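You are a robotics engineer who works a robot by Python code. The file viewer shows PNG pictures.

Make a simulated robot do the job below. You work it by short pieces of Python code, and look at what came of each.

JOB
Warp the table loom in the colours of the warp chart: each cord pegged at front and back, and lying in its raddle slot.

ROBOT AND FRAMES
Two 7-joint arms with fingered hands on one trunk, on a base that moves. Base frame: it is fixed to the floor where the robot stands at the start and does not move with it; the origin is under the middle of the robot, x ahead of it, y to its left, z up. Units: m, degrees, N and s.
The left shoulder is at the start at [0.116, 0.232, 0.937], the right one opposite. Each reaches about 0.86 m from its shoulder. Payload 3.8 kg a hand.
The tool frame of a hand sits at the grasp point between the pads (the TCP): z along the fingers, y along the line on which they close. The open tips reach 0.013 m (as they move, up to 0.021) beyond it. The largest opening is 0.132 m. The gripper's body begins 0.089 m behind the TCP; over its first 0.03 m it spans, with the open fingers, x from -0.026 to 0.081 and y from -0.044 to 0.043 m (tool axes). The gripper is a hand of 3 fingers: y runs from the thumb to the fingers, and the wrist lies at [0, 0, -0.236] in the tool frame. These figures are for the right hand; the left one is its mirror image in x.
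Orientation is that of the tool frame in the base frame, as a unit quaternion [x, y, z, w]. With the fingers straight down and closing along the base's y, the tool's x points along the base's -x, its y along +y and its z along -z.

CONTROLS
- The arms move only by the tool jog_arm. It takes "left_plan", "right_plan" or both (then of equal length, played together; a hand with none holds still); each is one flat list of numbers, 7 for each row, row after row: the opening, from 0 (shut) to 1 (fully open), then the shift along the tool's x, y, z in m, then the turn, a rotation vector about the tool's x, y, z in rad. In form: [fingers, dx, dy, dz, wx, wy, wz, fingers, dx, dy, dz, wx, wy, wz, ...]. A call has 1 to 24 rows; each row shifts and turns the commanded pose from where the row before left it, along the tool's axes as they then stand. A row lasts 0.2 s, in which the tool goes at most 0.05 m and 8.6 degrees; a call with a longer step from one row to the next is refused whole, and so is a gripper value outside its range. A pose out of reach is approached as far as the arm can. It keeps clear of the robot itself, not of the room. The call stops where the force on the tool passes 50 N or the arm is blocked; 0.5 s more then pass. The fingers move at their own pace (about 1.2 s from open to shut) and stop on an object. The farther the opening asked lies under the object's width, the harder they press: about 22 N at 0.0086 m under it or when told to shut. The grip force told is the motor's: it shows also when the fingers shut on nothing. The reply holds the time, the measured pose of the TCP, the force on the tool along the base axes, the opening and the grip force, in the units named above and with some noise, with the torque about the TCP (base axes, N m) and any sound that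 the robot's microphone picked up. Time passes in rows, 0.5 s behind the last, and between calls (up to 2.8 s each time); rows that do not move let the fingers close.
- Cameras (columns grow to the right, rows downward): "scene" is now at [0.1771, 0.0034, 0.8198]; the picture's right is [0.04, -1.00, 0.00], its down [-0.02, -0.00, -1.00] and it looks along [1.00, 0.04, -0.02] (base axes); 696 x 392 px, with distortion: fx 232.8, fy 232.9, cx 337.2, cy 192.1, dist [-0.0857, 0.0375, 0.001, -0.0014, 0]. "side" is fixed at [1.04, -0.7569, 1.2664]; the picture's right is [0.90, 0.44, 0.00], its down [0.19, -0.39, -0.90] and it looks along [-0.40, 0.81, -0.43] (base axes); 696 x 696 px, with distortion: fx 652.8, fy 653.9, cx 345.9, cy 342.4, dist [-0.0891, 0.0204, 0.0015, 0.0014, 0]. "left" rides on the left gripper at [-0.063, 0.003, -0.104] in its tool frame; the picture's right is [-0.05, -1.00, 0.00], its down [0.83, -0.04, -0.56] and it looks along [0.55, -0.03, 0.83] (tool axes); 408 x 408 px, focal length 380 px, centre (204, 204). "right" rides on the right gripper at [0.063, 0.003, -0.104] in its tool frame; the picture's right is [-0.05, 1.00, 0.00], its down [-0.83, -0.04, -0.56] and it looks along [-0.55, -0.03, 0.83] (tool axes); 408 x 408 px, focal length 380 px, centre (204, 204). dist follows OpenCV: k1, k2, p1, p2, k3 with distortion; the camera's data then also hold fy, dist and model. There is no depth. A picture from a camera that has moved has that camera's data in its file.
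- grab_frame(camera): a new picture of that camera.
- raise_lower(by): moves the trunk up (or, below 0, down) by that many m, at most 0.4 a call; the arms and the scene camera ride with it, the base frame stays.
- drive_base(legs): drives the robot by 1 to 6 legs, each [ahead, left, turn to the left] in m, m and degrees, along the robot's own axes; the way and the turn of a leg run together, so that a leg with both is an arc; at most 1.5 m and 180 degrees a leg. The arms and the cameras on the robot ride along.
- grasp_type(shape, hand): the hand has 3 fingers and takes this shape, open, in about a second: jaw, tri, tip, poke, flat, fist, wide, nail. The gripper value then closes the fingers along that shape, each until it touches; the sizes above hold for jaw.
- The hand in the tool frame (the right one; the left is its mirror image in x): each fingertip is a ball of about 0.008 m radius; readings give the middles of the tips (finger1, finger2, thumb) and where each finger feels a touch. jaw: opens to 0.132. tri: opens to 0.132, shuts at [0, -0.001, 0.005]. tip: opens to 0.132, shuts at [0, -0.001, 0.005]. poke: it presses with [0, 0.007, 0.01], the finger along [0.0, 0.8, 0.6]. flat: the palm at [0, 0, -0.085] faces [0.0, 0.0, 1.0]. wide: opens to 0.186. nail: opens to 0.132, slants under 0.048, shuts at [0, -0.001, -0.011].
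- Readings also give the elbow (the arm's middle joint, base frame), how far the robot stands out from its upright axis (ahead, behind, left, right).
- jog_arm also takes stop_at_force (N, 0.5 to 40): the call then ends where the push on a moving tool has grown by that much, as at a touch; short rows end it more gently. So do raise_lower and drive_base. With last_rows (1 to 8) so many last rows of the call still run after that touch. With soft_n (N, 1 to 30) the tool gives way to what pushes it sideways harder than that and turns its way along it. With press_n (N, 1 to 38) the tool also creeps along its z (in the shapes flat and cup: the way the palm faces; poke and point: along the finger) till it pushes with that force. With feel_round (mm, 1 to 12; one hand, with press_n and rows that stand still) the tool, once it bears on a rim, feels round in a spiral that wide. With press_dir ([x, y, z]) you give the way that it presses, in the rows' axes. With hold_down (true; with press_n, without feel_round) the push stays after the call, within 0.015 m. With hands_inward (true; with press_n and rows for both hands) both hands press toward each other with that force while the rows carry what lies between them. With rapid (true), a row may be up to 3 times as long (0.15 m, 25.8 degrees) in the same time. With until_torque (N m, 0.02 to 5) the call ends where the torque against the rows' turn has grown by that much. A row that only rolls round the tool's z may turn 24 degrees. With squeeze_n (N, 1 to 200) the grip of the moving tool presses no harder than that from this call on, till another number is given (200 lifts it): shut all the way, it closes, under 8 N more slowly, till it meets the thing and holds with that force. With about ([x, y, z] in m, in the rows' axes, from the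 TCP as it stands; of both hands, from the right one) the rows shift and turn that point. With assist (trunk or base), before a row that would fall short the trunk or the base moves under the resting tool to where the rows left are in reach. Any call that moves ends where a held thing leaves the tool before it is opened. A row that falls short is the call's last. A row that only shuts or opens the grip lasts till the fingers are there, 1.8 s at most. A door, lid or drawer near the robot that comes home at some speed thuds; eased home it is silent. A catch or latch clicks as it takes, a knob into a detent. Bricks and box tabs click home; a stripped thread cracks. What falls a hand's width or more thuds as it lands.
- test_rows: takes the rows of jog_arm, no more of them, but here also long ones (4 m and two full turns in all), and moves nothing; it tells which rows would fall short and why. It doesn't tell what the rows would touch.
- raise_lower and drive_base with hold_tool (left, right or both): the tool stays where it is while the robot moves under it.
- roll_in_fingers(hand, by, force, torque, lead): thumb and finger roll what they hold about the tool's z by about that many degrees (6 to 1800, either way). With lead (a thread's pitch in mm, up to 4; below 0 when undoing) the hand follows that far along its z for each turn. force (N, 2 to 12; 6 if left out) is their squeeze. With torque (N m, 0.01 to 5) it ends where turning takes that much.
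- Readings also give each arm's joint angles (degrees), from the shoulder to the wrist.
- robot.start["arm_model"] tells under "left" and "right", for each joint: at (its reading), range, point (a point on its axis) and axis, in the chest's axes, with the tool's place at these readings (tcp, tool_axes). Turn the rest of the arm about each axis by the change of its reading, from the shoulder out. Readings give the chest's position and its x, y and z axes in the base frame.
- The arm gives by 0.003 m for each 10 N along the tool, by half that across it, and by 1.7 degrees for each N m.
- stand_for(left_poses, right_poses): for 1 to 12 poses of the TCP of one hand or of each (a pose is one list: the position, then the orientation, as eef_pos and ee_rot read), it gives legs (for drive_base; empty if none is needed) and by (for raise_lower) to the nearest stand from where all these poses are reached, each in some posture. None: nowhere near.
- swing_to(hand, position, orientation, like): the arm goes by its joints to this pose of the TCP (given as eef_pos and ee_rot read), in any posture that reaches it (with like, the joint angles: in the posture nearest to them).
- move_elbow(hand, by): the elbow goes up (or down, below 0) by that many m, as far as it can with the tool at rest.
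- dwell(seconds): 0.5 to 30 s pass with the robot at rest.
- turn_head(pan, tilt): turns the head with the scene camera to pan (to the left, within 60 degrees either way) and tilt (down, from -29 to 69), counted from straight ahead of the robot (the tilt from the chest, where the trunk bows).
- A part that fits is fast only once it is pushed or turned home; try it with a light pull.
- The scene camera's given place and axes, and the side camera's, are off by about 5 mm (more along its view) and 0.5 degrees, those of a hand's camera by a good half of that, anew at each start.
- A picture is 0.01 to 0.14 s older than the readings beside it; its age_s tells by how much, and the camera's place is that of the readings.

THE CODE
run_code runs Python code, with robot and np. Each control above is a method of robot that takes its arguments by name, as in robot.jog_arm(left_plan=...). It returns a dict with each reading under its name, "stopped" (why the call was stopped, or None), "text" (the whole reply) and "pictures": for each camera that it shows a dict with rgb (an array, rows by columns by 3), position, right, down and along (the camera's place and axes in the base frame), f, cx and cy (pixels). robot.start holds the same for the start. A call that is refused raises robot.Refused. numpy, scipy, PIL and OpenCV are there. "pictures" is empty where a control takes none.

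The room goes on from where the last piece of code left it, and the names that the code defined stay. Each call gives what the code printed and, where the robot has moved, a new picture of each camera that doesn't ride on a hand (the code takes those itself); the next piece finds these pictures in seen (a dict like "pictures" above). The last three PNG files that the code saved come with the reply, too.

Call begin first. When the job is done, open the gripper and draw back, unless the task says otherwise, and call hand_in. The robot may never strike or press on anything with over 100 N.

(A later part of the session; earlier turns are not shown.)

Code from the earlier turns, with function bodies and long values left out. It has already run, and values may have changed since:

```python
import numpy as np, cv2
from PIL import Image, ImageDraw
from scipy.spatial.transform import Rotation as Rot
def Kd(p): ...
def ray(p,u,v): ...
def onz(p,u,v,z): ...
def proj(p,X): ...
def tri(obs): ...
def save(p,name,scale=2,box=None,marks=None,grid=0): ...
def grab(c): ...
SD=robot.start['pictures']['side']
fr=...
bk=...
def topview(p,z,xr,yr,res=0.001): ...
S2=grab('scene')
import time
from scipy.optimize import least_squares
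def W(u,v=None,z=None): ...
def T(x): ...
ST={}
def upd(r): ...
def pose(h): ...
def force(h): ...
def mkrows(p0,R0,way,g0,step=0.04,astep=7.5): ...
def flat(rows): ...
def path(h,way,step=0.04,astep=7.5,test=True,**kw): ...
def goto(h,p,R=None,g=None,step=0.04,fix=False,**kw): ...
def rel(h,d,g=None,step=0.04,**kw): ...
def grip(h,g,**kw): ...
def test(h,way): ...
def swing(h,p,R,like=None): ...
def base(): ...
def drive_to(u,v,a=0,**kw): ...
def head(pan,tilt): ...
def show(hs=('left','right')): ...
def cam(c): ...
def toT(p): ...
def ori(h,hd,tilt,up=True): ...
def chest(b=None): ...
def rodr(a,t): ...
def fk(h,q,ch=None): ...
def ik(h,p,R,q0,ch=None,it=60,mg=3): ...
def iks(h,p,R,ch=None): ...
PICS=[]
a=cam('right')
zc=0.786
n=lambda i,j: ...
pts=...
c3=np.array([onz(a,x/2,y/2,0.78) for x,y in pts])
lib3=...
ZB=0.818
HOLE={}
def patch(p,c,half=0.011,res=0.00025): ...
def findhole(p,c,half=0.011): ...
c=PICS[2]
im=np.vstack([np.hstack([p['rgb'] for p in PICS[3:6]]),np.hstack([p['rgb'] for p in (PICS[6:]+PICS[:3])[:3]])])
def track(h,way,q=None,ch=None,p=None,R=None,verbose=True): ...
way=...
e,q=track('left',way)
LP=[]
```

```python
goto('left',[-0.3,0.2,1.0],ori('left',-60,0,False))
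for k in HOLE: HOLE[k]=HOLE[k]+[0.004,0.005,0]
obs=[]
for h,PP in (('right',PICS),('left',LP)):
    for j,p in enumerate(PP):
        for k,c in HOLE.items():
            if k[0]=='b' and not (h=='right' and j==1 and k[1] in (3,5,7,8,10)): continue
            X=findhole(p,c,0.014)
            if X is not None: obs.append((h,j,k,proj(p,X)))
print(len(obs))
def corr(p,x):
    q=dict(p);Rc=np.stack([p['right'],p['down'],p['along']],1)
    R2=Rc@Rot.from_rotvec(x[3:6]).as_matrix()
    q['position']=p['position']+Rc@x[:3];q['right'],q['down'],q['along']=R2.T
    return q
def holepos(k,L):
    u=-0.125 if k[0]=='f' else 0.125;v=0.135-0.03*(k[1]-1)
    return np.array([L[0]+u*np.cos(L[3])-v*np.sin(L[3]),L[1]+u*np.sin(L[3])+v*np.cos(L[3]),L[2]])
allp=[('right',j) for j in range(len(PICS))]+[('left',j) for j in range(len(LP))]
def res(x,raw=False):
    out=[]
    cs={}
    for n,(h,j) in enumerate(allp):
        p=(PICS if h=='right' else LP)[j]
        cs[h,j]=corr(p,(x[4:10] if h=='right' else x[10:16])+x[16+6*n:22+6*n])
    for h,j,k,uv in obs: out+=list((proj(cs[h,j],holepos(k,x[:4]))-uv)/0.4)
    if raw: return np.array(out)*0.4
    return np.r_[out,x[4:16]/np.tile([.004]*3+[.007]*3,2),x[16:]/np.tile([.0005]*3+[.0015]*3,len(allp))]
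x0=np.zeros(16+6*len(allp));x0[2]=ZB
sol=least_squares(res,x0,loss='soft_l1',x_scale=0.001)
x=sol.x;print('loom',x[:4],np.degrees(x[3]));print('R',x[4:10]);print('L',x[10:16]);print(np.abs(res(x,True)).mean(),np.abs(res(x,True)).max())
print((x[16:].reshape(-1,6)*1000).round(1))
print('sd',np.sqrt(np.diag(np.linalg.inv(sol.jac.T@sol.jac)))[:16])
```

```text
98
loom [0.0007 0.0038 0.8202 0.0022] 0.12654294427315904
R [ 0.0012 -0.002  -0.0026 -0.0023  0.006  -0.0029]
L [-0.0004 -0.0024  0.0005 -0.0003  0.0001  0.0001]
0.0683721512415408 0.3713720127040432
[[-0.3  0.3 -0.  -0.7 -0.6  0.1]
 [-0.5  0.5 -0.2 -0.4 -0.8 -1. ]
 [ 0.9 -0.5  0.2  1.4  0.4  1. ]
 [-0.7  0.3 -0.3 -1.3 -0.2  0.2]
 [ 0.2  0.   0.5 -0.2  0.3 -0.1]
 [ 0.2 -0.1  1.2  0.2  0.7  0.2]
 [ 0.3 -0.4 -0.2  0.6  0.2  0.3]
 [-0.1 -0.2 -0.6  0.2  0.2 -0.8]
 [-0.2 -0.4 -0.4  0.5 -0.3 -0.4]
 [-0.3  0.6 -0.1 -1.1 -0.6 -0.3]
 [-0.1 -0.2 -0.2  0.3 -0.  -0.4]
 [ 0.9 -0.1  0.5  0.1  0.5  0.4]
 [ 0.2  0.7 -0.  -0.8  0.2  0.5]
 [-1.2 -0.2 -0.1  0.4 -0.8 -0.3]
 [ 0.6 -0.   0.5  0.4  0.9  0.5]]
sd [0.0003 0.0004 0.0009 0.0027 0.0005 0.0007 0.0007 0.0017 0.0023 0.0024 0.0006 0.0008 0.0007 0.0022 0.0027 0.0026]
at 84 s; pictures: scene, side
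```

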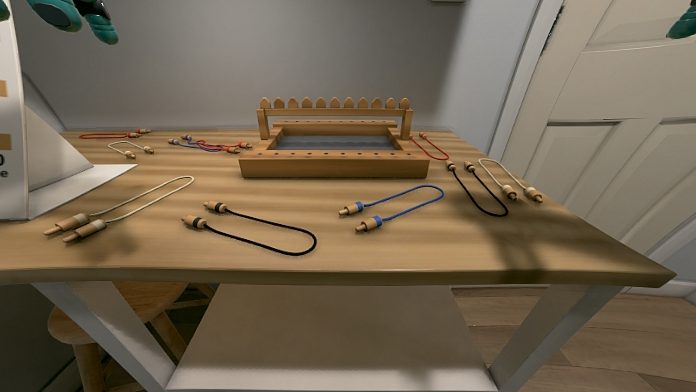

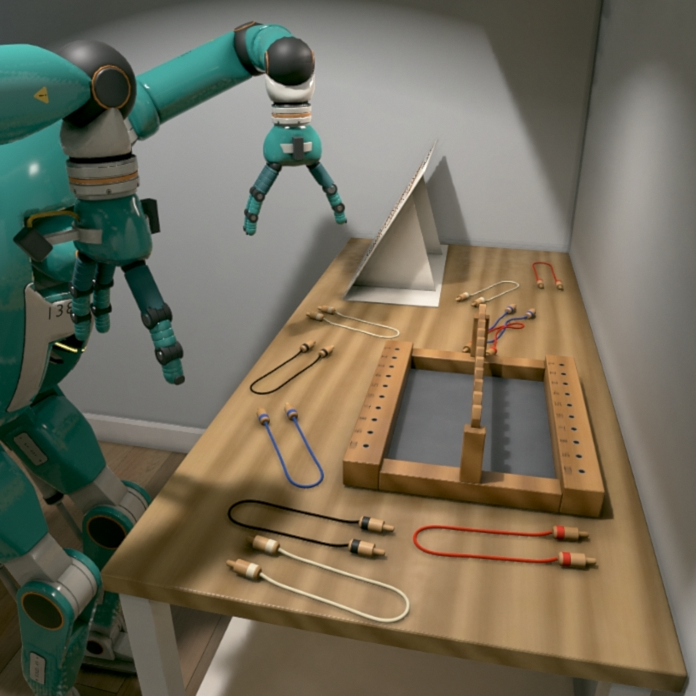

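```python
CAL={'right':x[4:10].copy(),'left':x[10:16].copy()};LOOM=x[:4].copy();ZB=LOOM[2];ZT=0.780
for k in HOLE: HOLE[k]=holepos(k,LOOM)
SDT=toT(SD)
def rs(y):
    q=corr(SDT,y)
    return np.r_[np.concatenate([(proj(q,HOLE['f',i+1])-fr[i])/0.3 for i in range(10)]+[(proj(q,HOLE['b',i+1])-bk[i])/0.3 for i in range(10)]),y/np.array([.005,.005,.008,.009,.009,.009])]
so=least_squares(rs,np.zeros(6),x_scale=0.001);CAL['side']=so.x;print(so.x,np.abs(so.fun[:40]).mean()*0.3)
CAL['scene']=np.zeros(6)
cam0=cam
def cam(c):
    q=corr(cam0(c),CAL[c]);q['name']=c;return q
PICS=[corr(p,CAL['right']) for p in PICS];LP=[corr(p,CAL['left']) for p in LP]
goto('right',[-0.265,-0.06,0.87],ori('right',120,-10,False))
goto('right',[-0.268,-0.055,0.825],ori('right',120,-25,False))
robot.dwell(seconds=0.5)
A1=cam('right');show('right')
save(A1,'a.png',2.5,grid=20)
goto('right',[-0.262,-0.035,0.83],ori('right',30,0,False))
robot.dwell(seconds=0.5)
A2=cam('right');show('right')
save(A2,'b.png',2.5,grid=20)
```

```text
[ 0.0002  0.0001 -0.      0.0036  0.0009 -0.0034] 0.07086874549713543
right p [-0.2684 -0.0571  0.8233] x [ 0.45 -0.79  0.42] z [ 0.21 -0.37 -0.91] w 0.1306 gf 0.0 F [ 0.6 -0.5  0.1] q [109.6, 31.7, -91.8, 102.2, 77.2, -94.9, -114.8] elb [-0.32 -0.25  1.13]
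base [-0.722 -0.    -0.3  ] trunk [-0.417, 0.065] t 86.9
right p [-0.2627 -0.0333  0.8302] x [-0.87 -0.5  -0.  ] z [ 0.  0. -1.] w 0.1306 gf 0.2 F [0.3 0.7 0.7] q [100.0, 41.9, -77.4, 101.1, 84.5, -83.7, -39.2] elb [-0.34 -0.32  1.1 ]
base [-0.722 -0.    -0.3  ] trunk [-0.417, 0.065] t 90.3
at 91 s; pictures: scene, side, a.png, b.png
```

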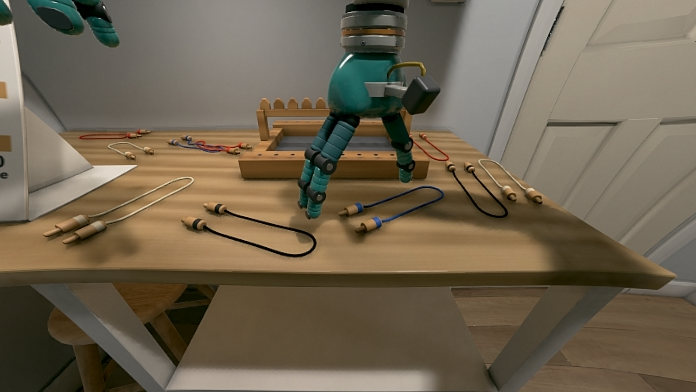

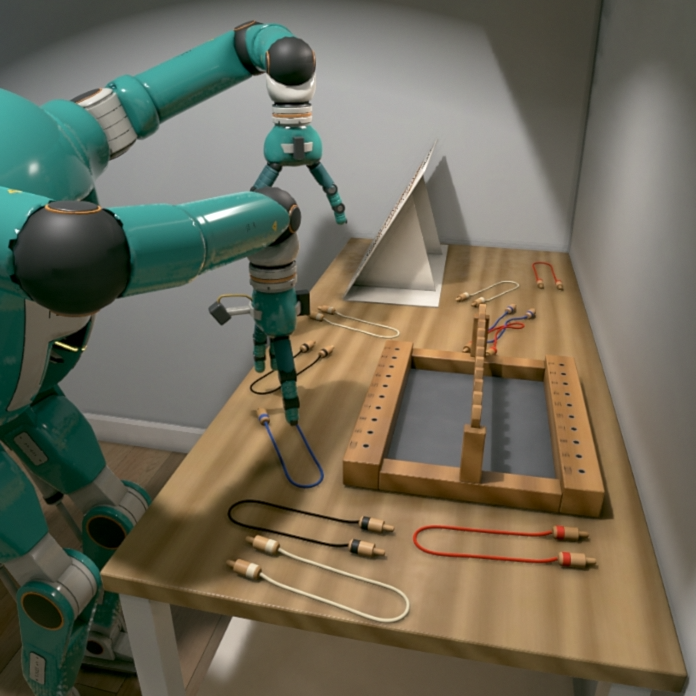

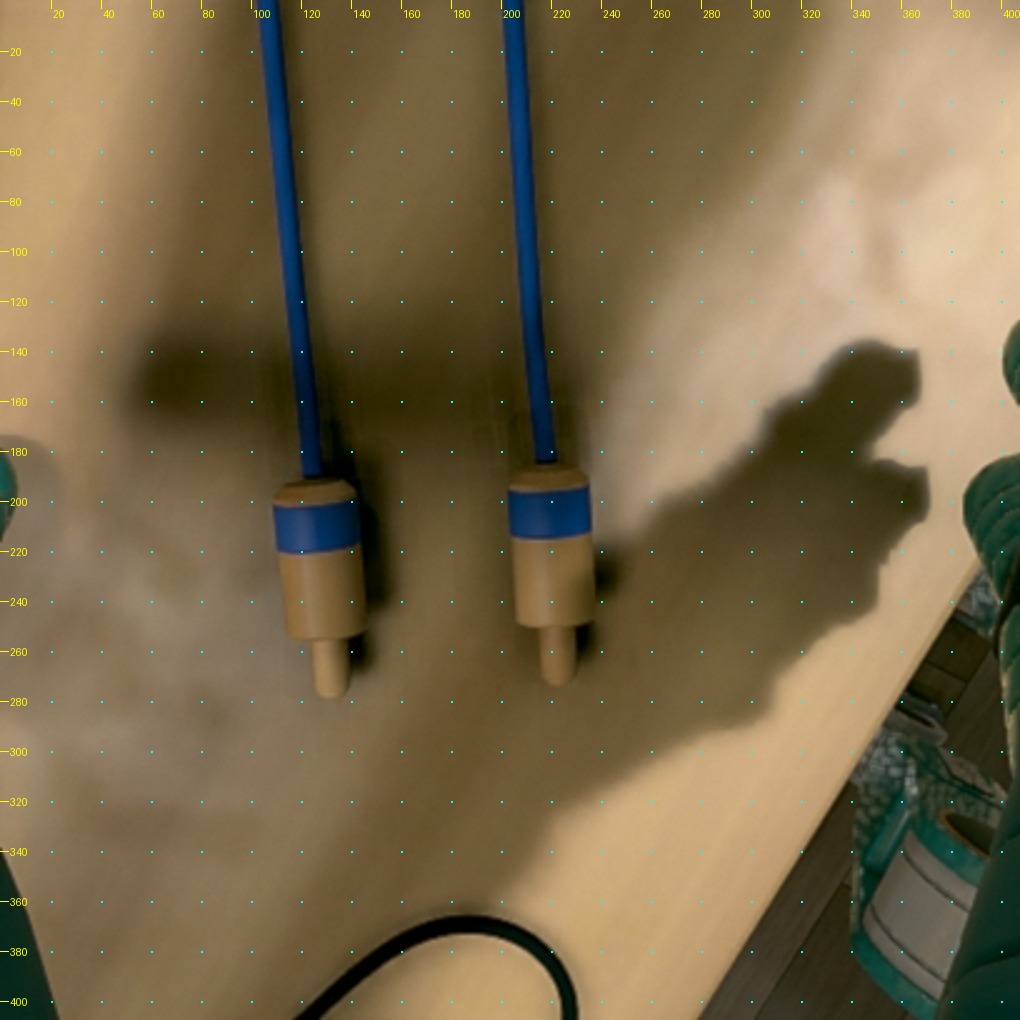

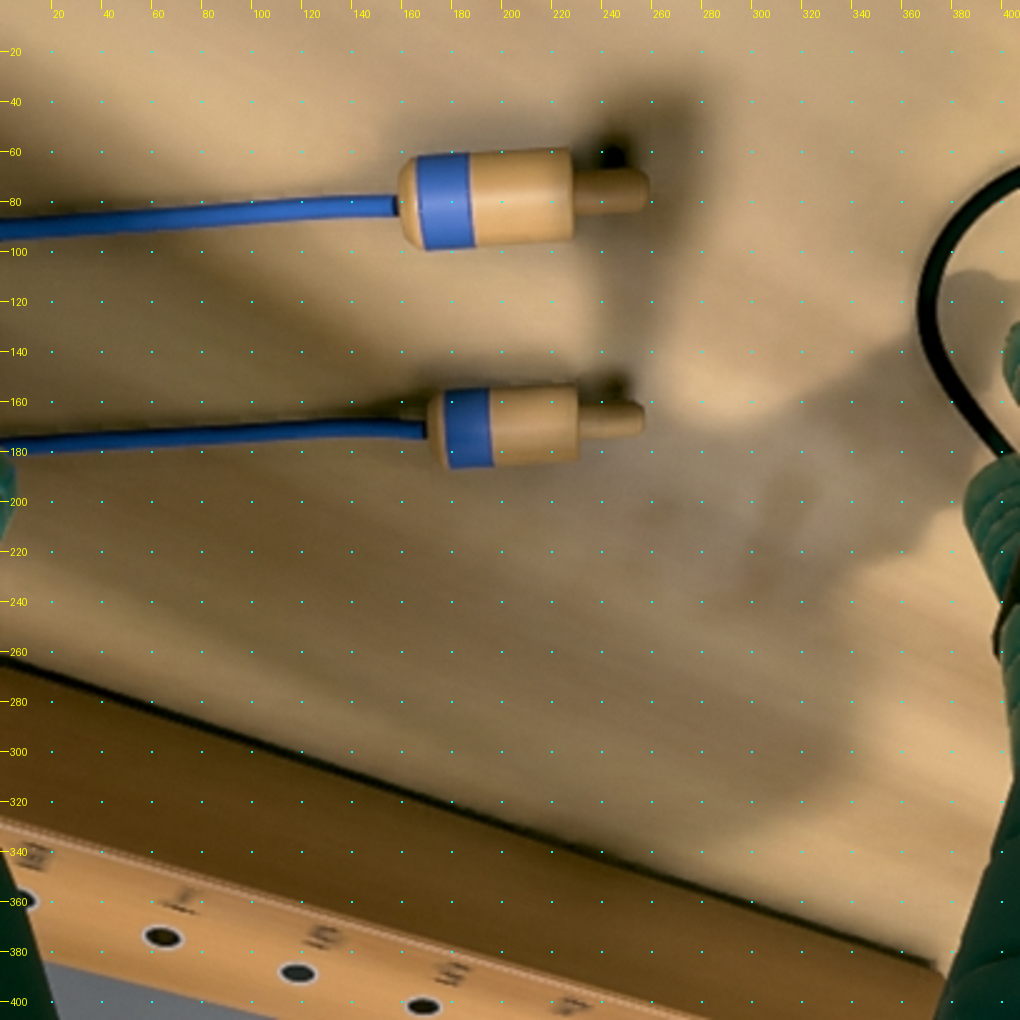

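```python
t1=tri([(A1,222.5,273.5),(A2,259,75)]);c1=tri([(A1,217.5,185),(A2,158.5,81.5)])
t2=tri([(A1,131.5,278.3),(A2,257.3,166.5)]);c2=tri([(A1,124,190),(A2,170,171.3)])
print(t1,c1,np.linalg.norm(t1[0]-c1[0]));print(t2,c2,np.linalg.norm(t2[0]-c2[0]))
lib4=r'''
from scipy.ndimage import map_coordinates
from scipy.optimize import minimize
DIM=dict(r=0.007,b0=0.015,b1=0.023,top=0.026,rs=0.003,ls=0.012)
def qproj(p,X):
    X=X-p['position'];z=X@p['along'];x=X@p['right']/z;y=X@p['down']/z
    if 'dist' in p:
        k1,k2,p1,p2,k3=p['dist'];r2=x*x+y*y;f=1+k1*r2+k2*r2*r2
        x,y=x*f+2*p1*x*y+p2*(r2+2*x*x),y*f+p1*(r2+2*y*y)+2*p2*x*y
    return np.stack([p['f']*x+p['cx'],p.get('fy',p['f'])*y+p['cy']],-1)
def contours(p,S,a,D=None):
    D=D or DIM;r=D['r'];rs=D['rs']
    w=p['position']-S;wa=w@a;n=w-wa*a;d=np.linalg.norm(n);n=n/d;b=np.cross(a,n)
    P=[];Tn=[];K=[]
    def add(p_,t_,k): P.append(p_);Tn.append(t_);K.extend([k]*len(p_))
    def ring(s,rr,th,k): add(S+s*a+rr*(np.cos(th)[:,None]*n+np.sin(th)[:,None]*b),-np.sin(th)[:,None]*n+np.cos(th)[:,None]*b,k)
    th=np.arccos(min(.99,r/d));th2=np.arccos(min(.99,rs/d))
    for sg in (1,-1):
        s=np.linspace(-D['b1']+.0007,-.0007,12)
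        add(S+s[:,None]*a+r*(np.cos(th)*n+sg*np.sin(th)*b),np.tile(a,(len(s),1)),'side')
        s=np.linspace(.001,D['ls']-.002,7)
        add(S+s[:,None]*a+rs*(np.cos(th2)*n+sg*np.sin(th2)*b),np.tile(a,(len(s),1)),'stub')
    t=np.linspace(-1.2,1.2,9)
    ring(-D['b0'],r,t,'band');ring(-D['b1'],r,t,'band');ring(0,r,t,'sh')
    # rounded tip
    C=S+a*(D['ls']-rs);v=p['position']-C;v/=np.linalg.norm(v);e=a-(a@v)*v;e/=np.linalg.norm(e);g=np.cross(v,e)
    t=np.linspace(-1.0,1.0,5)
    add(C+rs*1.05*(np.cos(t)[:,None]*e+np.sin(t)[:,None]*g),-np.sin(t)[:,None]*e+np.cos(t)[:,None]*g,'tip')
    P=np.vstack(P);Tn=np.vstack(Tn);K=np.array(K)
    vis=np.ones(len(P),bool)
    if wa<0:
        V=p['position']-P;sP=(P-S)@a;tt=-sP/(V@a);Q=P+tt[:,None]*V
        vis&=~(((K=='stub')|(K=='tip'))&(np.linalg.norm(Q-S,axis=1)<r*1.05))
    for c,rr in p.get('occ',[]):
        V=P-p['position'];L=np.linalg.norm(V,axis=1);V=V/L[:,None];tc=(c-p['position'])@V.T
        dd=np.linalg.norm(p['position']+tc[:,None]*V-c,axis=1)
        vis&=~((dd<rr)&(tc<L+0.002))
    uv=qproj(p,P);tv=qproj(p,P+Tn*1e-4)-uv;tv/=np.linalg.norm(tv,axis=1)[:,None]+1e-12
    return uv,np.stack([-tv[:,1],tv[:,0]],1),vis,K
def grads(p,sig):
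    key='g%.1f'%sig
    if key not in p:
        f=np.log(cv2.GaussianBlur(p['rgb'].astype(np.float32),(0,0),sig)+14)
        f=np.stack([f.mean(2),2.0*(f[...,0]-f[...,1]),1.2*(f[...,1]-f[...,2])],2)
        p[key]=np.concatenate([cv2.Sobel(f,cv2.CV_32F,1,0,ksize=3),cv2.Sobel(f,cv2.CV_32F,0,1,ksize=3)],2)/8*sig
    return p[key]
def score(ps,S,a,sig,D=None):
    tot=0
    for p in ps:
        uv,nn,vis,K=contours(p,S,a,D)
        G=cv2.remap(grads(p,sig)[...,:3],uv[None,:,0].astype(np.float32),uv[None,:,1].astype(np.float32),cv2.INTER_LINEAR)[0] if False else None
        g=grads(p,sig);H,Wd=g.shape[:2]
        ok=vis&(uv[:,0]>1)&(uv[:,0]<Wd-2)&(uv[:,1]>1)&(uv[:,1]<H-2)
        x=np.clip(uv[:,0],0,Wd-1.001);y=np.clip(uv[:,1],0,H-1.001);i=x.astype(int);j=y.astype(int);fx=(x-i)[:,None];fy=(y-j)[:,None]
        v=g[j,i]*(1-fx)*(1-fy)+g[j,i+1]*fx*(1-fy)+g[j+1,i]*(1-fx)*fy+g[j+1,i+1]*fx*fy
        gn=np.linalg.norm(v[:,:3]*nn[:,:1]+v[:,3:]*nn[:,1:],axis=1);gt=np.linalg.norm(-v[:,:3]*nn[:,1:]+v[:,3:]*nn[:,:1],axis=1)
        m=np.maximum(gn-0.7*gt,0)
        tot+=(ok*m/(m+0.08)).sum()/len(m)
    return tot
def fitgen(ps,fn,n,starts=None,sigs=(2.5,1.0),pen=None,keep=4,D=None):
    starts=[np.zeros(n)] if starts is None else starts
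    pen=pen or (lambda x:0)
    f=lambda x,sig:-score(ps,*fn(x),sig,D)+pen(x)
    c=sorted([(f(s,sigs[0]),i) for i,s in enumerate(starts)])[:keep]
    best=[]
    for _,i in c:
        x=np.array(starts[i],float)
        for sig in sigs:
            o=minimize(f,x,args=(sig,),method='Nelder-Mead',options=dict(initial_simplex=np.vstack([x,x+np.eye(n)*0.5*sig]),xatol=0.03,fatol=2e-4,maxfev=60*n));x=o.x
        best.append((o.fun,x))
    v,x=min(best,key=lambda b:b[0])
    return (*fn(x),-v/len(ps),x)
def perp(a):
    b=np.cross(a,[0.3,0.5,0.81]);b/=np.linalg.norm(b);return b,np.cross(a,b)
def unit(a): a=np.array(a,float);return a/np.linalg.norm(a)
def fit3(ps,S,a,rng=3,N=150,**kw):
    a=unit(a);b,c=perp(a);S=np.array(S,float);M=S-0.008*a
    def fn(x):
        aa=unit(a+0.05*(x[3]*b+x[4]*c));return M+x[:3]*1e-3+0.008*aa,aa
    g=np.random.default_rng(0)
    return fitgen(ps,fn,5,[np.zeros(5)]+list(g.normal(size=(N,5))*[rng,rng,rng,1.5,1.5]),**kw)
def fitflat(ps,S,hd,rng=3,N=200,arng=8,z=None,**kw):
    a0=np.array([np.cos(np.radians(hd)),np.sin(np.radians(hd)),0]);M=np.array([S[0],S[1],z or ZT+DIM['r']])-0.008*a0
    def fn(x):
        t=np.radians(hd+3*x[2]);aa=np.array([np.cos(t),np.sin(t),0]);return M+np.r_[x[:2],0]*1e-3+0.008*aa,aa
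    g=np.random.default_rng(0)
    return fitgen(ps,fn,3,[np.zeros(3)]+list(g.normal(size=(N,3))*[rng,rng,arng/3]),**kw)
def drawpeg(p,pegs,half=60,scale=3,D=None,extra=()):
    c=qproj(p,np.mean([S-0.006*a for S,a in pegs],0)[None])[0]
    box=[int(c[0]-half),int(c[1]-half),int(c[0]-half)+2*half,int(c[1]-half)+2*half]
    im=save(p,None,scale,box,marks=[qproj(p,np.array(e)[None])[0] for e in extra]);d=ImageDraw.Draw(im)
    for S,a in pegs:
        uv,nn,vis,K=contours(p,S,a,D)
        for q,v in zip(uv,vis):
            X=(q[0]-box[0]+.5)*scale;Y=(q[1]-box[1]+.5)*scale
            if v: d.rectangle([X-1,Y-1,X,Y],fill=(0,255,0))
    return im
def hcat(ims,name=None):
    H=max(i.height for i in ims);o=Image.new('RGB',(sum(i.width for i in ims),H));x=0
    for i in ims: o.paste(i,(x,0));x+=i.width
    if name: o.save(name)
    return o
def vcat(ims,name=None):
    o=Image.new('RGB',(max(i.width for i in ims),sum(i.height for i in ims)));y=0
    for i in ims: o.paste(i,(0,y));y+=i.height
    if name: o.save(name)
    return o
def hdg(a): return np.degrees(np.arctan2(a[1],a[0]))
'''
open('lib4.py','w').write(lib4); exec(lib4)
pg=[]
for t,c in ((t1,c1),(t2,c2)):
    a=unit(t[0]-c[0]);t0=time.time();S,a,sc,xx=fit3([A1,A2],t[0]-0.012*a,a,rng=1);print(S,a,sc,time.time()-t0)
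    ks=['r','b0','b1','rs','ls'];b_,c_=perp(a)
    def f(x):
        D=dict(DIM);
        for k,v in zip(ks,x[5:]): D[k]=DIM[k]+v*1e-3
        return -score([A1,A2],S+x[:3]*1e-3,unit(a+0.05*(x[3]*b_+x[4]*c_)),1.0,D)
    o=minimize(f,np.zeros(10),method='Nelder-Mead',options=dict(initial_simplex=np.vstack([np.zeros(10),np.eye(10)*.4]),maxfev=2500))
    print(o.fun,S+o.x[:3]*1e-3,{k:round(DIM[k]+v*1e-3,4) for k,v in zip(ks,o.x[5:])})
    pg.append((S,a))
hcat([drawpeg(A1,pg,90,3),drawpeg(A2,pg,90,3)],'a.png')
hcat([save(PICS[4],None,3,(0,200,330,380),grid=20)],'b.png')
hcat([save(PICS[3],None,3,(0,230,330,400),grid=20)],'c.png')
```

```text
(array([-0.2964, -0.0237,  0.7855]), [0.0005, 0.0005]) (array([-0.2762, -0.0574,  0.7853]), [0.0005, 0.0005]) 0.03925379812056461
(array([-0.2617, -0.0028,  0.785 ]), [0.0005, 0.0005]) (array([-0.2417, -0.0368,  0.7852]), [0.0007, 0.0007]) 0.0394615115891895
[-0.2901 -0.0345  0.7857] [-0.518   0.8551 -0.0205] 0.5340204698936748 1.9733836650848389
-1.1300367615518538 [-0.2904 -0.0344  0.786 ] {'r': np.float64(0.0065), 'b0': np.float64(0.0152), 'b1': np.float64(0.0227), 'rs': np.float64(0.0028), 'ls': np.float64(0.0117)}
[-0.2559 -0.0138  0.7861] [-0.4939  0.8694  0.0096] 0.5221804563616763 1.2869176864624023
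-1.0689256061900445 [-0.2558 -0.0137  0.7863] {'r': np.float64(0.0066), 'b0': np.float64(0.0153), 'b1': np.float64(0.0228), 'rs': np.float64(0.0028), 'ls': np.float64(0.0123)}
at 91 s; pictures: a.png, b.png, c.png
```

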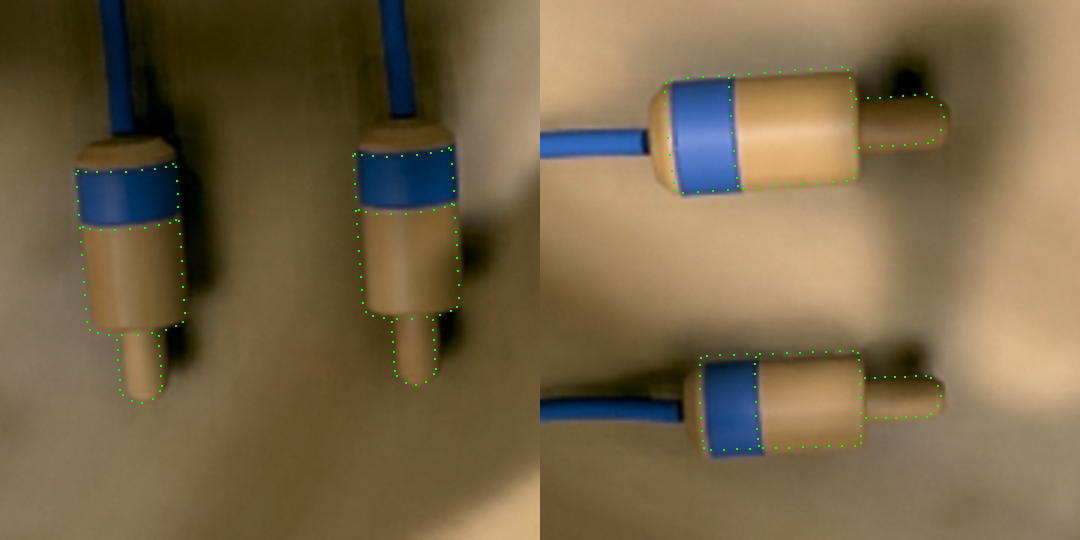

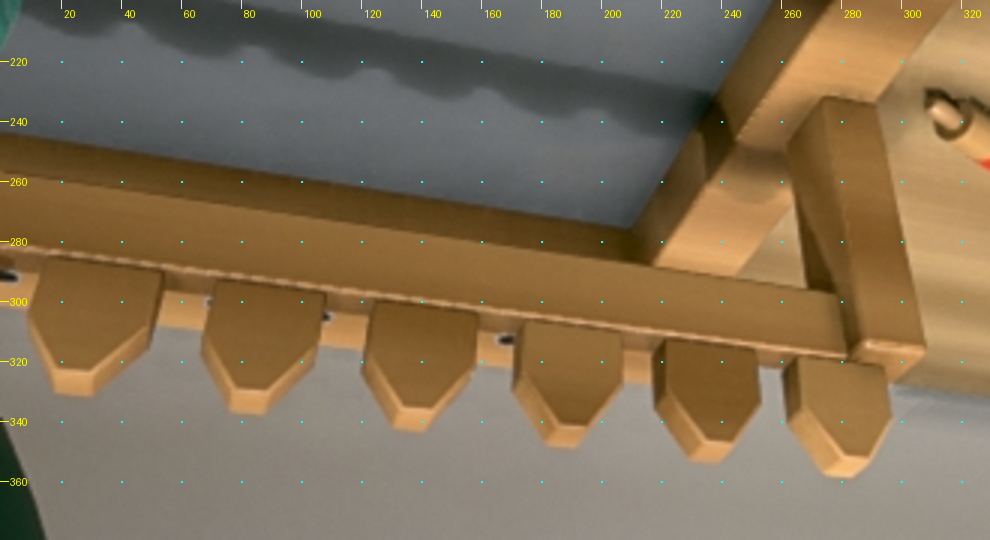

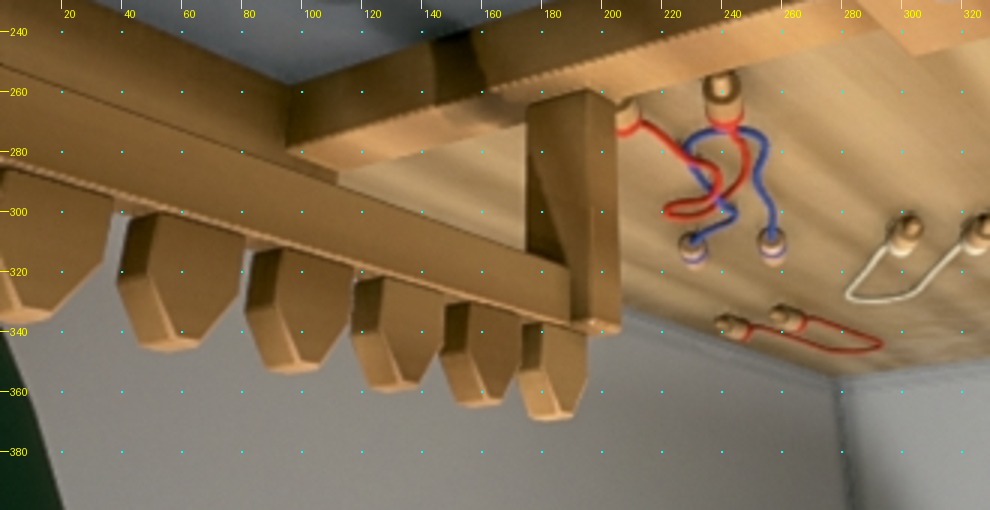

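```python
DIM.update(r=0.0067,b0=0.0152,b1=0.0228,rs=0.0029,ls=0.012);ZT=0.7795
print('tooth0 top',tri([(PICS[4],282,355),(PICS[3],186,368)]))
print('tooth1 top',tri([(PICS[4],236,350),(PICS[3],161,363.5)]))
print('slot bottom',tri([(PICS[4],257,315),(PICS[3],170,333)]))
print('table back edge',onz(PICS[1],50,376,ZT),onz(toT(SD),686,690,ZT),onz(toT(SD),568,252,ZT), 'front',onz(toT(SD),101,573,ZT),onz(toT(SD),350,238,ZT))
goto('right',[-0.33,-0.27,1.0],ori('right',60,0,False))
way=[([-0.33,0.2,0.97],ori('left',-120,0,False)),([-0.36,0.12,0.92],ori('left',-180,-10,False))]
track('left',way);path('left',way)
B1=cam('left')
goto('left',[-0.42,0.25,0.90],ori('left',-150,-5,False))
B2=cam('left')
hcat([save(B1,None,1.7,grid=20),save(B2,None,1.7,grid=20)],'a.png')
show()
```

```text
tooth0 top (array([-0.004 ,  0.1515,  0.9003]), [0.0012, 0.0012])
tooth1 top (array([-0.0033,  0.1217,  0.9002]), [0.001, 0.001])
slot bottom (array([0.0029, 0.1406, 0.8741]), [0.0002, 0.0002])
table back edge [ 0.1994 -0.2395  0.7795] [ 0.1934 -0.3777  0.7795] [0.2045 0.8349 0.7795] front [-0.3536 -0.3573  0.7795] [-0.343   0.8318  0.7795]
   [117  80 -81 127 -74  85  42] 0.0 elb [-0.45  0.47  1.23] wr [-0.33  0.2   1.21]
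   [116  65 -84 139 -92  79  10] 0.0001 elb [-0.39  0.41  1.21] wr [-0.4   0.12  1.15]
left p [-0.3844  0.1774  0.9107] x [-0.97 -0.22 -0.14] z [ 0.13  0.02 -0.99] w 0.1315 gf 0.0 F [-0.1 -1.   0.2] q [71.0, 58.1, -33.8, 144.0, -96.5, 114.7, 14.3] elb [-0.42  0.45  1.03]
right p [-0.3314 -0.2697  1.0019] x [-0.5  -0.87 -0.  ] z [ 0.  0. -1.] w 0.1306 gf 0.1 F [1.3 0.6 0. ] q [102.7, 91.2, -61.4, 125.1, 108.9, -94.5, -90.0] elb [-0.5  -0.51  1.21]
base [-0.722 -0.    -0.3  ] trunk [-0.417, 0.065] t 98.6
at 99 s; pictures: scene, side, a.png
```

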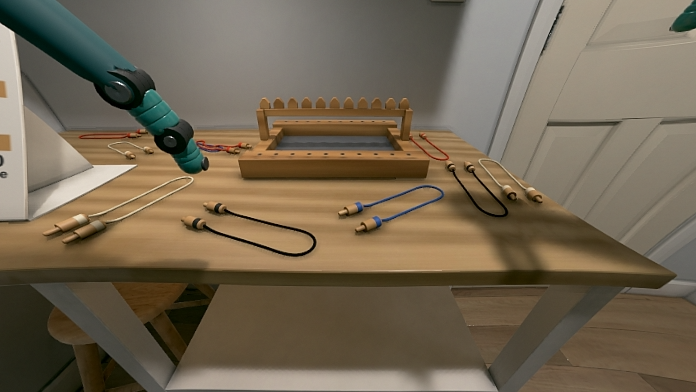

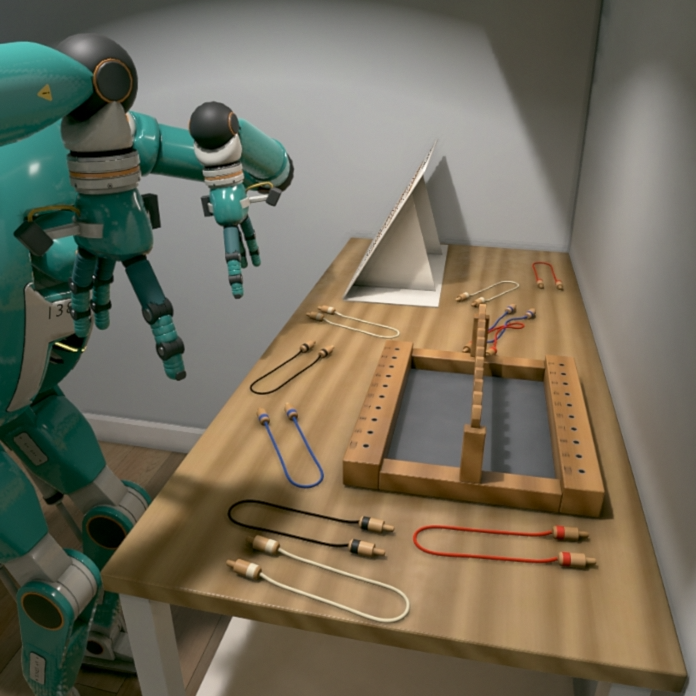

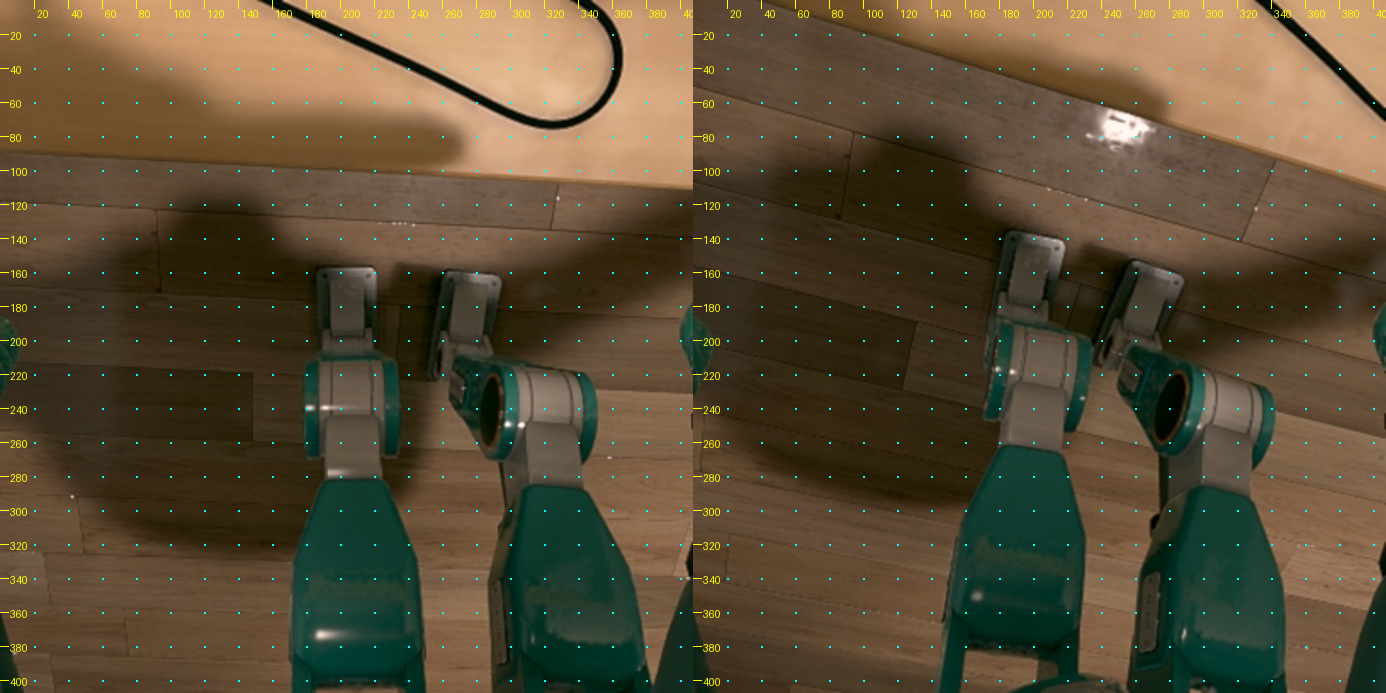

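```python
STD=('time_s','left_eef','left_ee_','left_contact','left_wrist','left_width','left_grip_f','left_shape','left_fingertips','left_joint','left_elbow','left_mean','right_eef','right_ee_','right_contact','right_wrist','right_width','right_grip_f','right_shape','right_fingertips','right_joint','right_elbow','right_mean','trunk travel','robot x','stands out','chest ','head pan','right joints allow','left joints allow')
QUIET=[]
def upd(r):
    for k,v in r.items():
        if k!='pictures': ST[k]=v
    ST['text']=r.get('text','')
    for line in r.get('text','').split('\n'):
        if line.strip() and not line.startswith(STD) and not any(q in line for q in QUIET): print('   !!',line)
    if r.get('stopped'): print('   STOPPED:',r['stopped'])
    return r
print(ST['text'][-400:])
print('toe',onz(B1,203,157,0.02))
print('knee',tri([(B1,207,209),(B2,205,192)]),tri([(B1,290,240),(B2,281,240),(toT(SD),58,603)]))
print('thigh',tri([(B1,207,281),(B2,199,263)]),tri([(B1,207,400),(B2,192,385)]))
r=goto('left',[-0.33,0.2,0.97],ori('left',-120,0,False));show('left')
```

```text
-90.0]
right_elbow: [0.5001, -0.6234, 1.2055]
left joints allow a turn about the tool's z of: [180.0, -150.0]
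trunk travel left (down, up): [-0.417, 0.065]
robot x, y, heading: [0.1621, -0.1806, 13.9]
stands out: [0.47, 0.28, 0.521, 0.582]
chest position: [0.1872, -0.1727, 1.1191]
chest axes: [[0.9029, 0.227, -0.365], [-0.2438, 0.9698, 0.0002], [0.354, 0.0888, 0.931]]
head pan, tilt: [-0.1, 29.9]
toe [-0.6137  0.1052  0.02  ]
knee (array([-0.6324,  0.0975,  0.3281]), [0.0009, 0.0009]) (array([-0.6859, -0.077 ,  0.3528]), [0.0049, 0.0023, 0.004])
thigh (array([-0.6785,  0.0979,  0.5105]), [0.0001, 0.0001]) (array([-0.7039,  0.0995,  0.716 ]), [0.0022, 0.0022])
left p [-0.3298  0.1976  0.9717] x [-0.5  -0.87  0.  ] z [-0.01  0.   -1.  ] w 0.1315 gf 0.2 F [0.8 0.6 0. ] q [91.8, 73.1, -48.7, 126.0, -78.3, 101.4, 45.8] elb [-0.43  0.47  1.14]
base [-0.722 -0.    -0.3  ] trunk [-0.417, 0.065] t 100.3
at 100 s; pictures: scene, side
```

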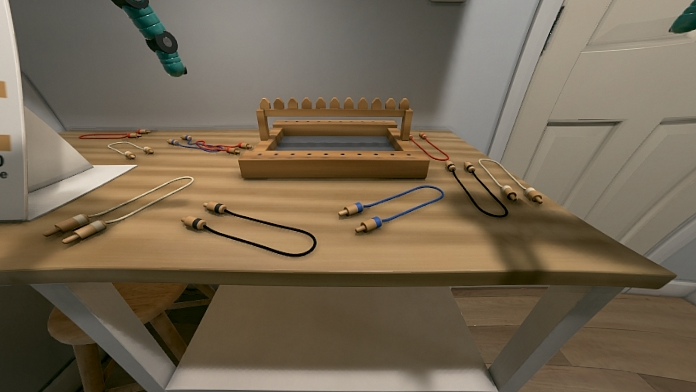

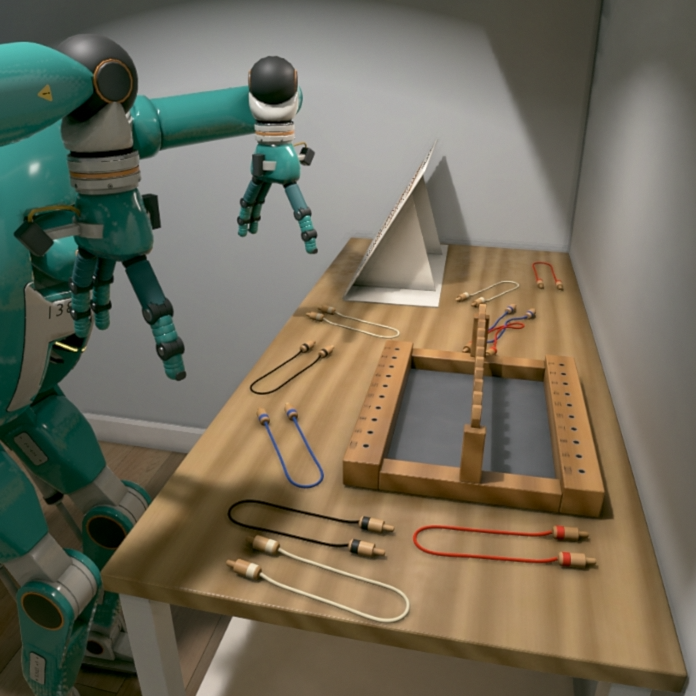

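```python
lib5=r'''
def balls(h):
    p,R=pose(h);return np.array(ST[h+'_fingertips'])@R.T+p
def occ(p,hs=('left','right')):
    o=[]
    for h in hs:
        P,R=pose(h);ft=np.array(ST[h+'_fingertips'])
        for i,t in enumerate(ft):
            sg=-1 if i==2 else 1
            for k in (0,0.008,0.016,0.024):
                o.append((P+R@(t+k*np.array([0,sg*0.7,-0.7])),(0.0095 if i==2 else 0.0087)+k*0.04))
    p['occ']=o;return p
def settle(t=0.5): return upd(robot.dwell(seconds=t))
def G(w): return w/0.132
def hover(h,S,hd,yaw,dz=0.045,w=0.05):
    a=np.array([np.cos(np.radians(hd)),np.sin(np.radians(hd)),0]);M=np.array([S[0],S[1],ZT+0.0135+dz])-0.0125*a
    return M,ori(h,yaw,0,False),G(w)
def locate(h,S,hd,rng=3,arng=8,name='a.png'):
    settle();p=occ(cam(h),(h,))
    S2,a,sc,x=fitflat([p],S,hd,rng=rng,arng=arng)
    print('peg',S2,round(hdg(a),1),'score',round(sc,2),'shift',x.round(1))
    im=drawpeg(p,[(S2,a)],70,3)
    hcat([save(p,None,1),im],name)
    return S2,hdg(a)
'''
open('lib5.py','w').write(lib5); exec(lib5)
S,hd=np.array([-0.2904,-0.0344,0.786]),121
way=[([-0.29,0.05,0.92],ori('left',-80,0,False),G(0.05)),hover('left',S,hd,-59)]
track('left',way);path('left',way);show('left')
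S,hd=locate('left',S,hd)
```

```text
[117  50 -84 110 -80  81  94] 0.0001 elb [-0.35  0.34  1.2 ] wr [-0.29  0.05  1.16]
   [115  31 -92  95 -85  73 118] 0.0 elb [-0.33  0.24  1.16] wr [-0.28 -0.05  1.07]
left p [-0.283 -0.044  0.838] x [ 0.52 -0.86 -0.  ] z [ 0.    0.01 -1.  ] w 0.0497 gf 0.1 F [ 0.1  0.7 -0.3] q [97.8, 27.6, -69.1, 94.6, -100.8, 93.4, 117.4] elb [-0.33  0.25  1.06]
base [-0.722 -0.    -0.3  ] trunk [-0.417, 0.065] t 102.8
peg [-0.2896 -0.0358  0.7862] 121.0 score 0.66 shift [ 0.8 -1.4  0. ]
at 103 s; pictures: scene, side, a.png
```

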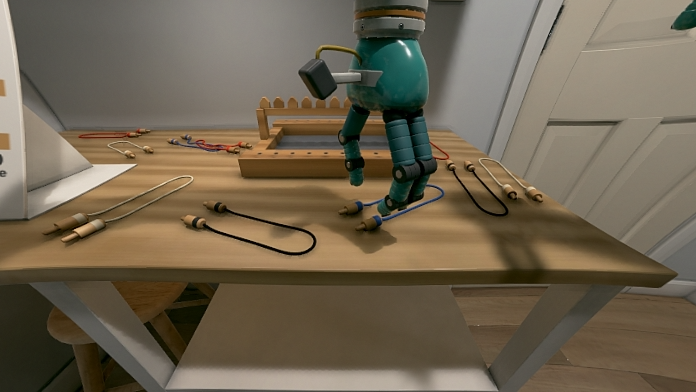

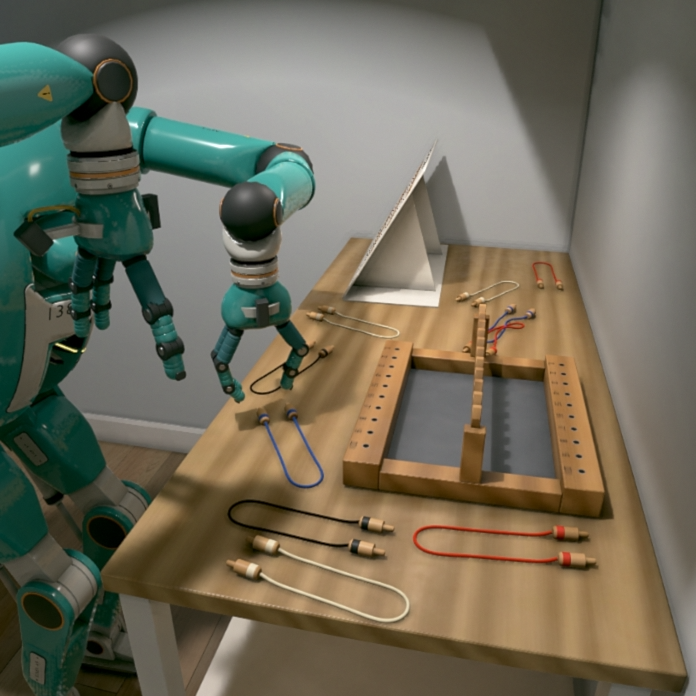

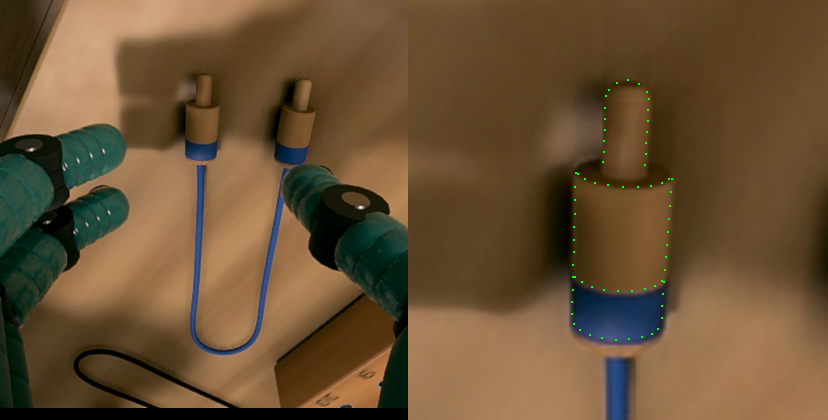

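```python
print('chart top right',tri([(toT(S2),363,134.5),(SDT,436,140)]),'bottom',tri([(toT(S2),336,268.5),(SDT,343,298)]),'foot back',onz(SDT,439,306,ZT))
upd(robot.move_elbow(hand='left',by=0.08))
def pick(h,S,hd,yaw,w=0.027,sq=14):
    M,R,g=hover(h,S,hd,yaw,dz=0.012,w=w)
    goto(h,M+[0,0,0.012],R,g,step=0.02);grip(h,g);goto(h,M,R,g,step=0.01)
    r=goto(h,M-[0,0,0.012],R,g,step=0.004,stop_at_force=3)
    print('down',pose(h)[0]-M+[0,0,0.012],force(h))
    r=grip(h,0.0,squeeze_n=sq);settle()
    print('w',ST[h+'_width'],'gf',ST[h+'_grip_force'],np.array(ST[h+'_fingertips']).round(4).tolist(),force(h))
pick('left',S,hd,hd-180)
a=cam('left')
rel('left',[0,0,0.03],step=0.008);settle();show('left');print(ST['left_fingertips'])
b=cam('left')
hcat([save(a,None,1.5),save(b,None,1.5)],'a.png')
```

```text
chart top right (array([-0.1015,  0.4294,  1.0722]), [0.0206, 0.0206]) bottom (array([-0.2706,  0.4161,  0.7822]), [0.0019, 0.0019]) foot back [-0.0795  0.4165  0.7795]
   !! left_touch: [-, [0.006, 0.0214, 0.0139], -]
   !! stopped in row 4 (left hand): the force on the tool changed by as much as was asked; the commanded pose now lies on the row's line, as far along as the tool got
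   STOPPED: stopped in row 4 (left hand): the force on the tool changed by as much as was asked; the commanded pose now lies on the row's line, as far along as the tool got
down [ 0.0008  0.0004 -0.    ] [0.1951 0.3632 0.    ]
   !! left_touch: [[-0.0111, 0.0056, 0.0063], [0.0113, 0.006, 0.0059], [-0.0008, -0.0077, 0.005]]
   !! left_touch: [[-0.0121, 0.0071, 0.0062], [0.0114, 0.0061, 0.0069], [-0.0002, -0.0067, 0.0054]]
w 0.0114 gf 13.9 [[-0.0121, 0.0124, 0.0051], [0.0121, 0.0122, 0.0047], [-0.0004, -0.0131, 0.0028]] [-0.4614 -0.1927 -0.3   ]
   !! left_touch: [[-0.0119, 0.0065, 0.007], [0.0112, 0.0065, 0.0057], [-0.0002, -0.0076, 0.0045]]
   !! left_touch: [[-0.0121, 0.0072, 0.0053], [0.0109, 0.0061, 0.0065], [-0.0001, -0.0081, 0.0053]]
left p [-0.2844 -0.045   0.8238] x [ 0.51 -0.86  0.01] z [ 0. -0. -1.] w 0.0114 gf 13.7 F [-0.5  0.2 -0.1] q [109.3, 30.1, -86.8, 94.4, -90.4, 76.7, 118.6] elb [-0.32  0.25  1.13]
base [-0.722 -0.    -0.3  ] trunk [-0.417, 0.064] t 111.6
[[-0.0121, 0.0124, 0.0051], [0.0121, 0.0122, 0.0047], [-0.0004, -0.0131, 0.0028]]
at 112 s; pictures: scene, side, a.png
```

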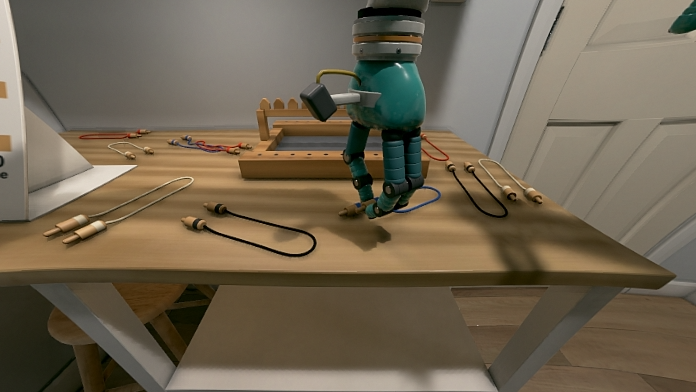

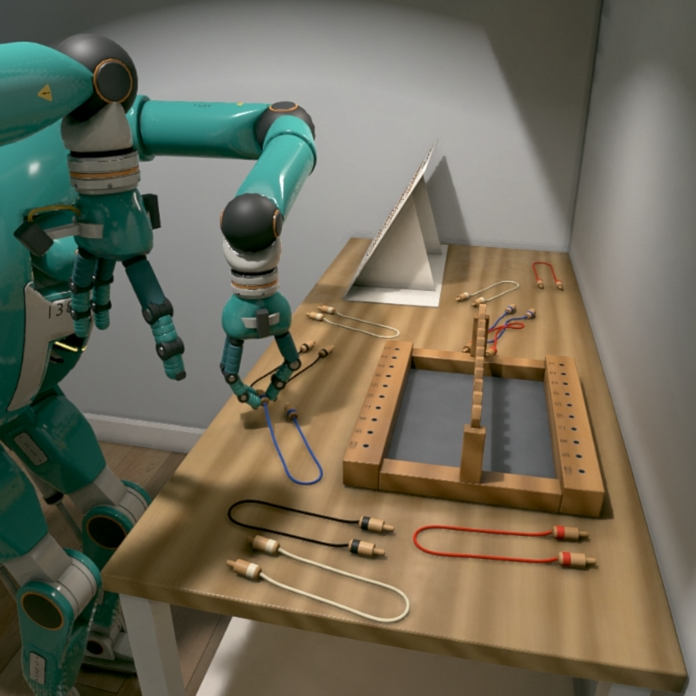

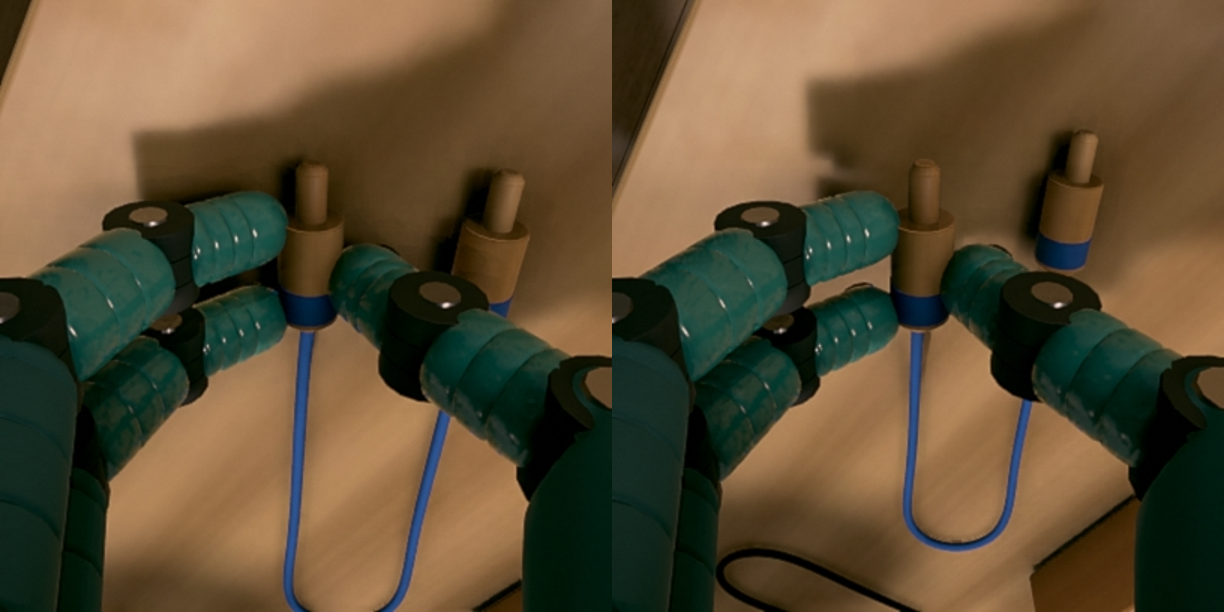

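```python
QUIET=['_touch:','the force on the tool changed']
way=[([-0.265,-0.03,0.95],ori('left',-65,15,False)),([-0.26,0.0,1.08],ori('left',-75,40,False)),([-0.26,0.02,1.20],ori('left',-75,55,False))]
track('left',way)
path('left',way,step=0.02,astep=4);settle(2);show('left')
head(0,15)
a=cam('scene');settle(0.5);b=cam('scene');c=cam('side')
hcat([save(a,None,2,(260,0,440,392)),save(b,None,2,(260,0,440,392)),save(c,None,2,(150,20,400,420))],'a.png')
```

```text
[118  46 -80 107 -84  71 112] 0.0 elb [-0.34  0.32  1.2 ] wr [-0.29  0.03  1.18]
   [112  67 -63 115 -73  59  91] 0.0 elb [-0.4   0.42  1.21] wr [-0.3   0.15  1.26]
   [112  74 -52 112 -61  56  85] 0.0 elb [-0.43  0.46  1.22] wr [-0.31  0.21  1.34]
left p [-0.2577  0.0195  1.2001] x [ 0.15 -0.55  0.82] z [ 0.21 -0.79 -0.57] w 0.0113 gf 13.9 F [ 0.1  0.3 -0.3] q [108.7, 72.3, -47.6, 111.0, -62.7, 58.4, 85.5] elb [-0.42  0.45  1.21]
base [-0.722 -0.    -0.3  ] trunk [-0.417, 0.064] t 118.4
at 120 s; pictures: scene, side, a.png
```

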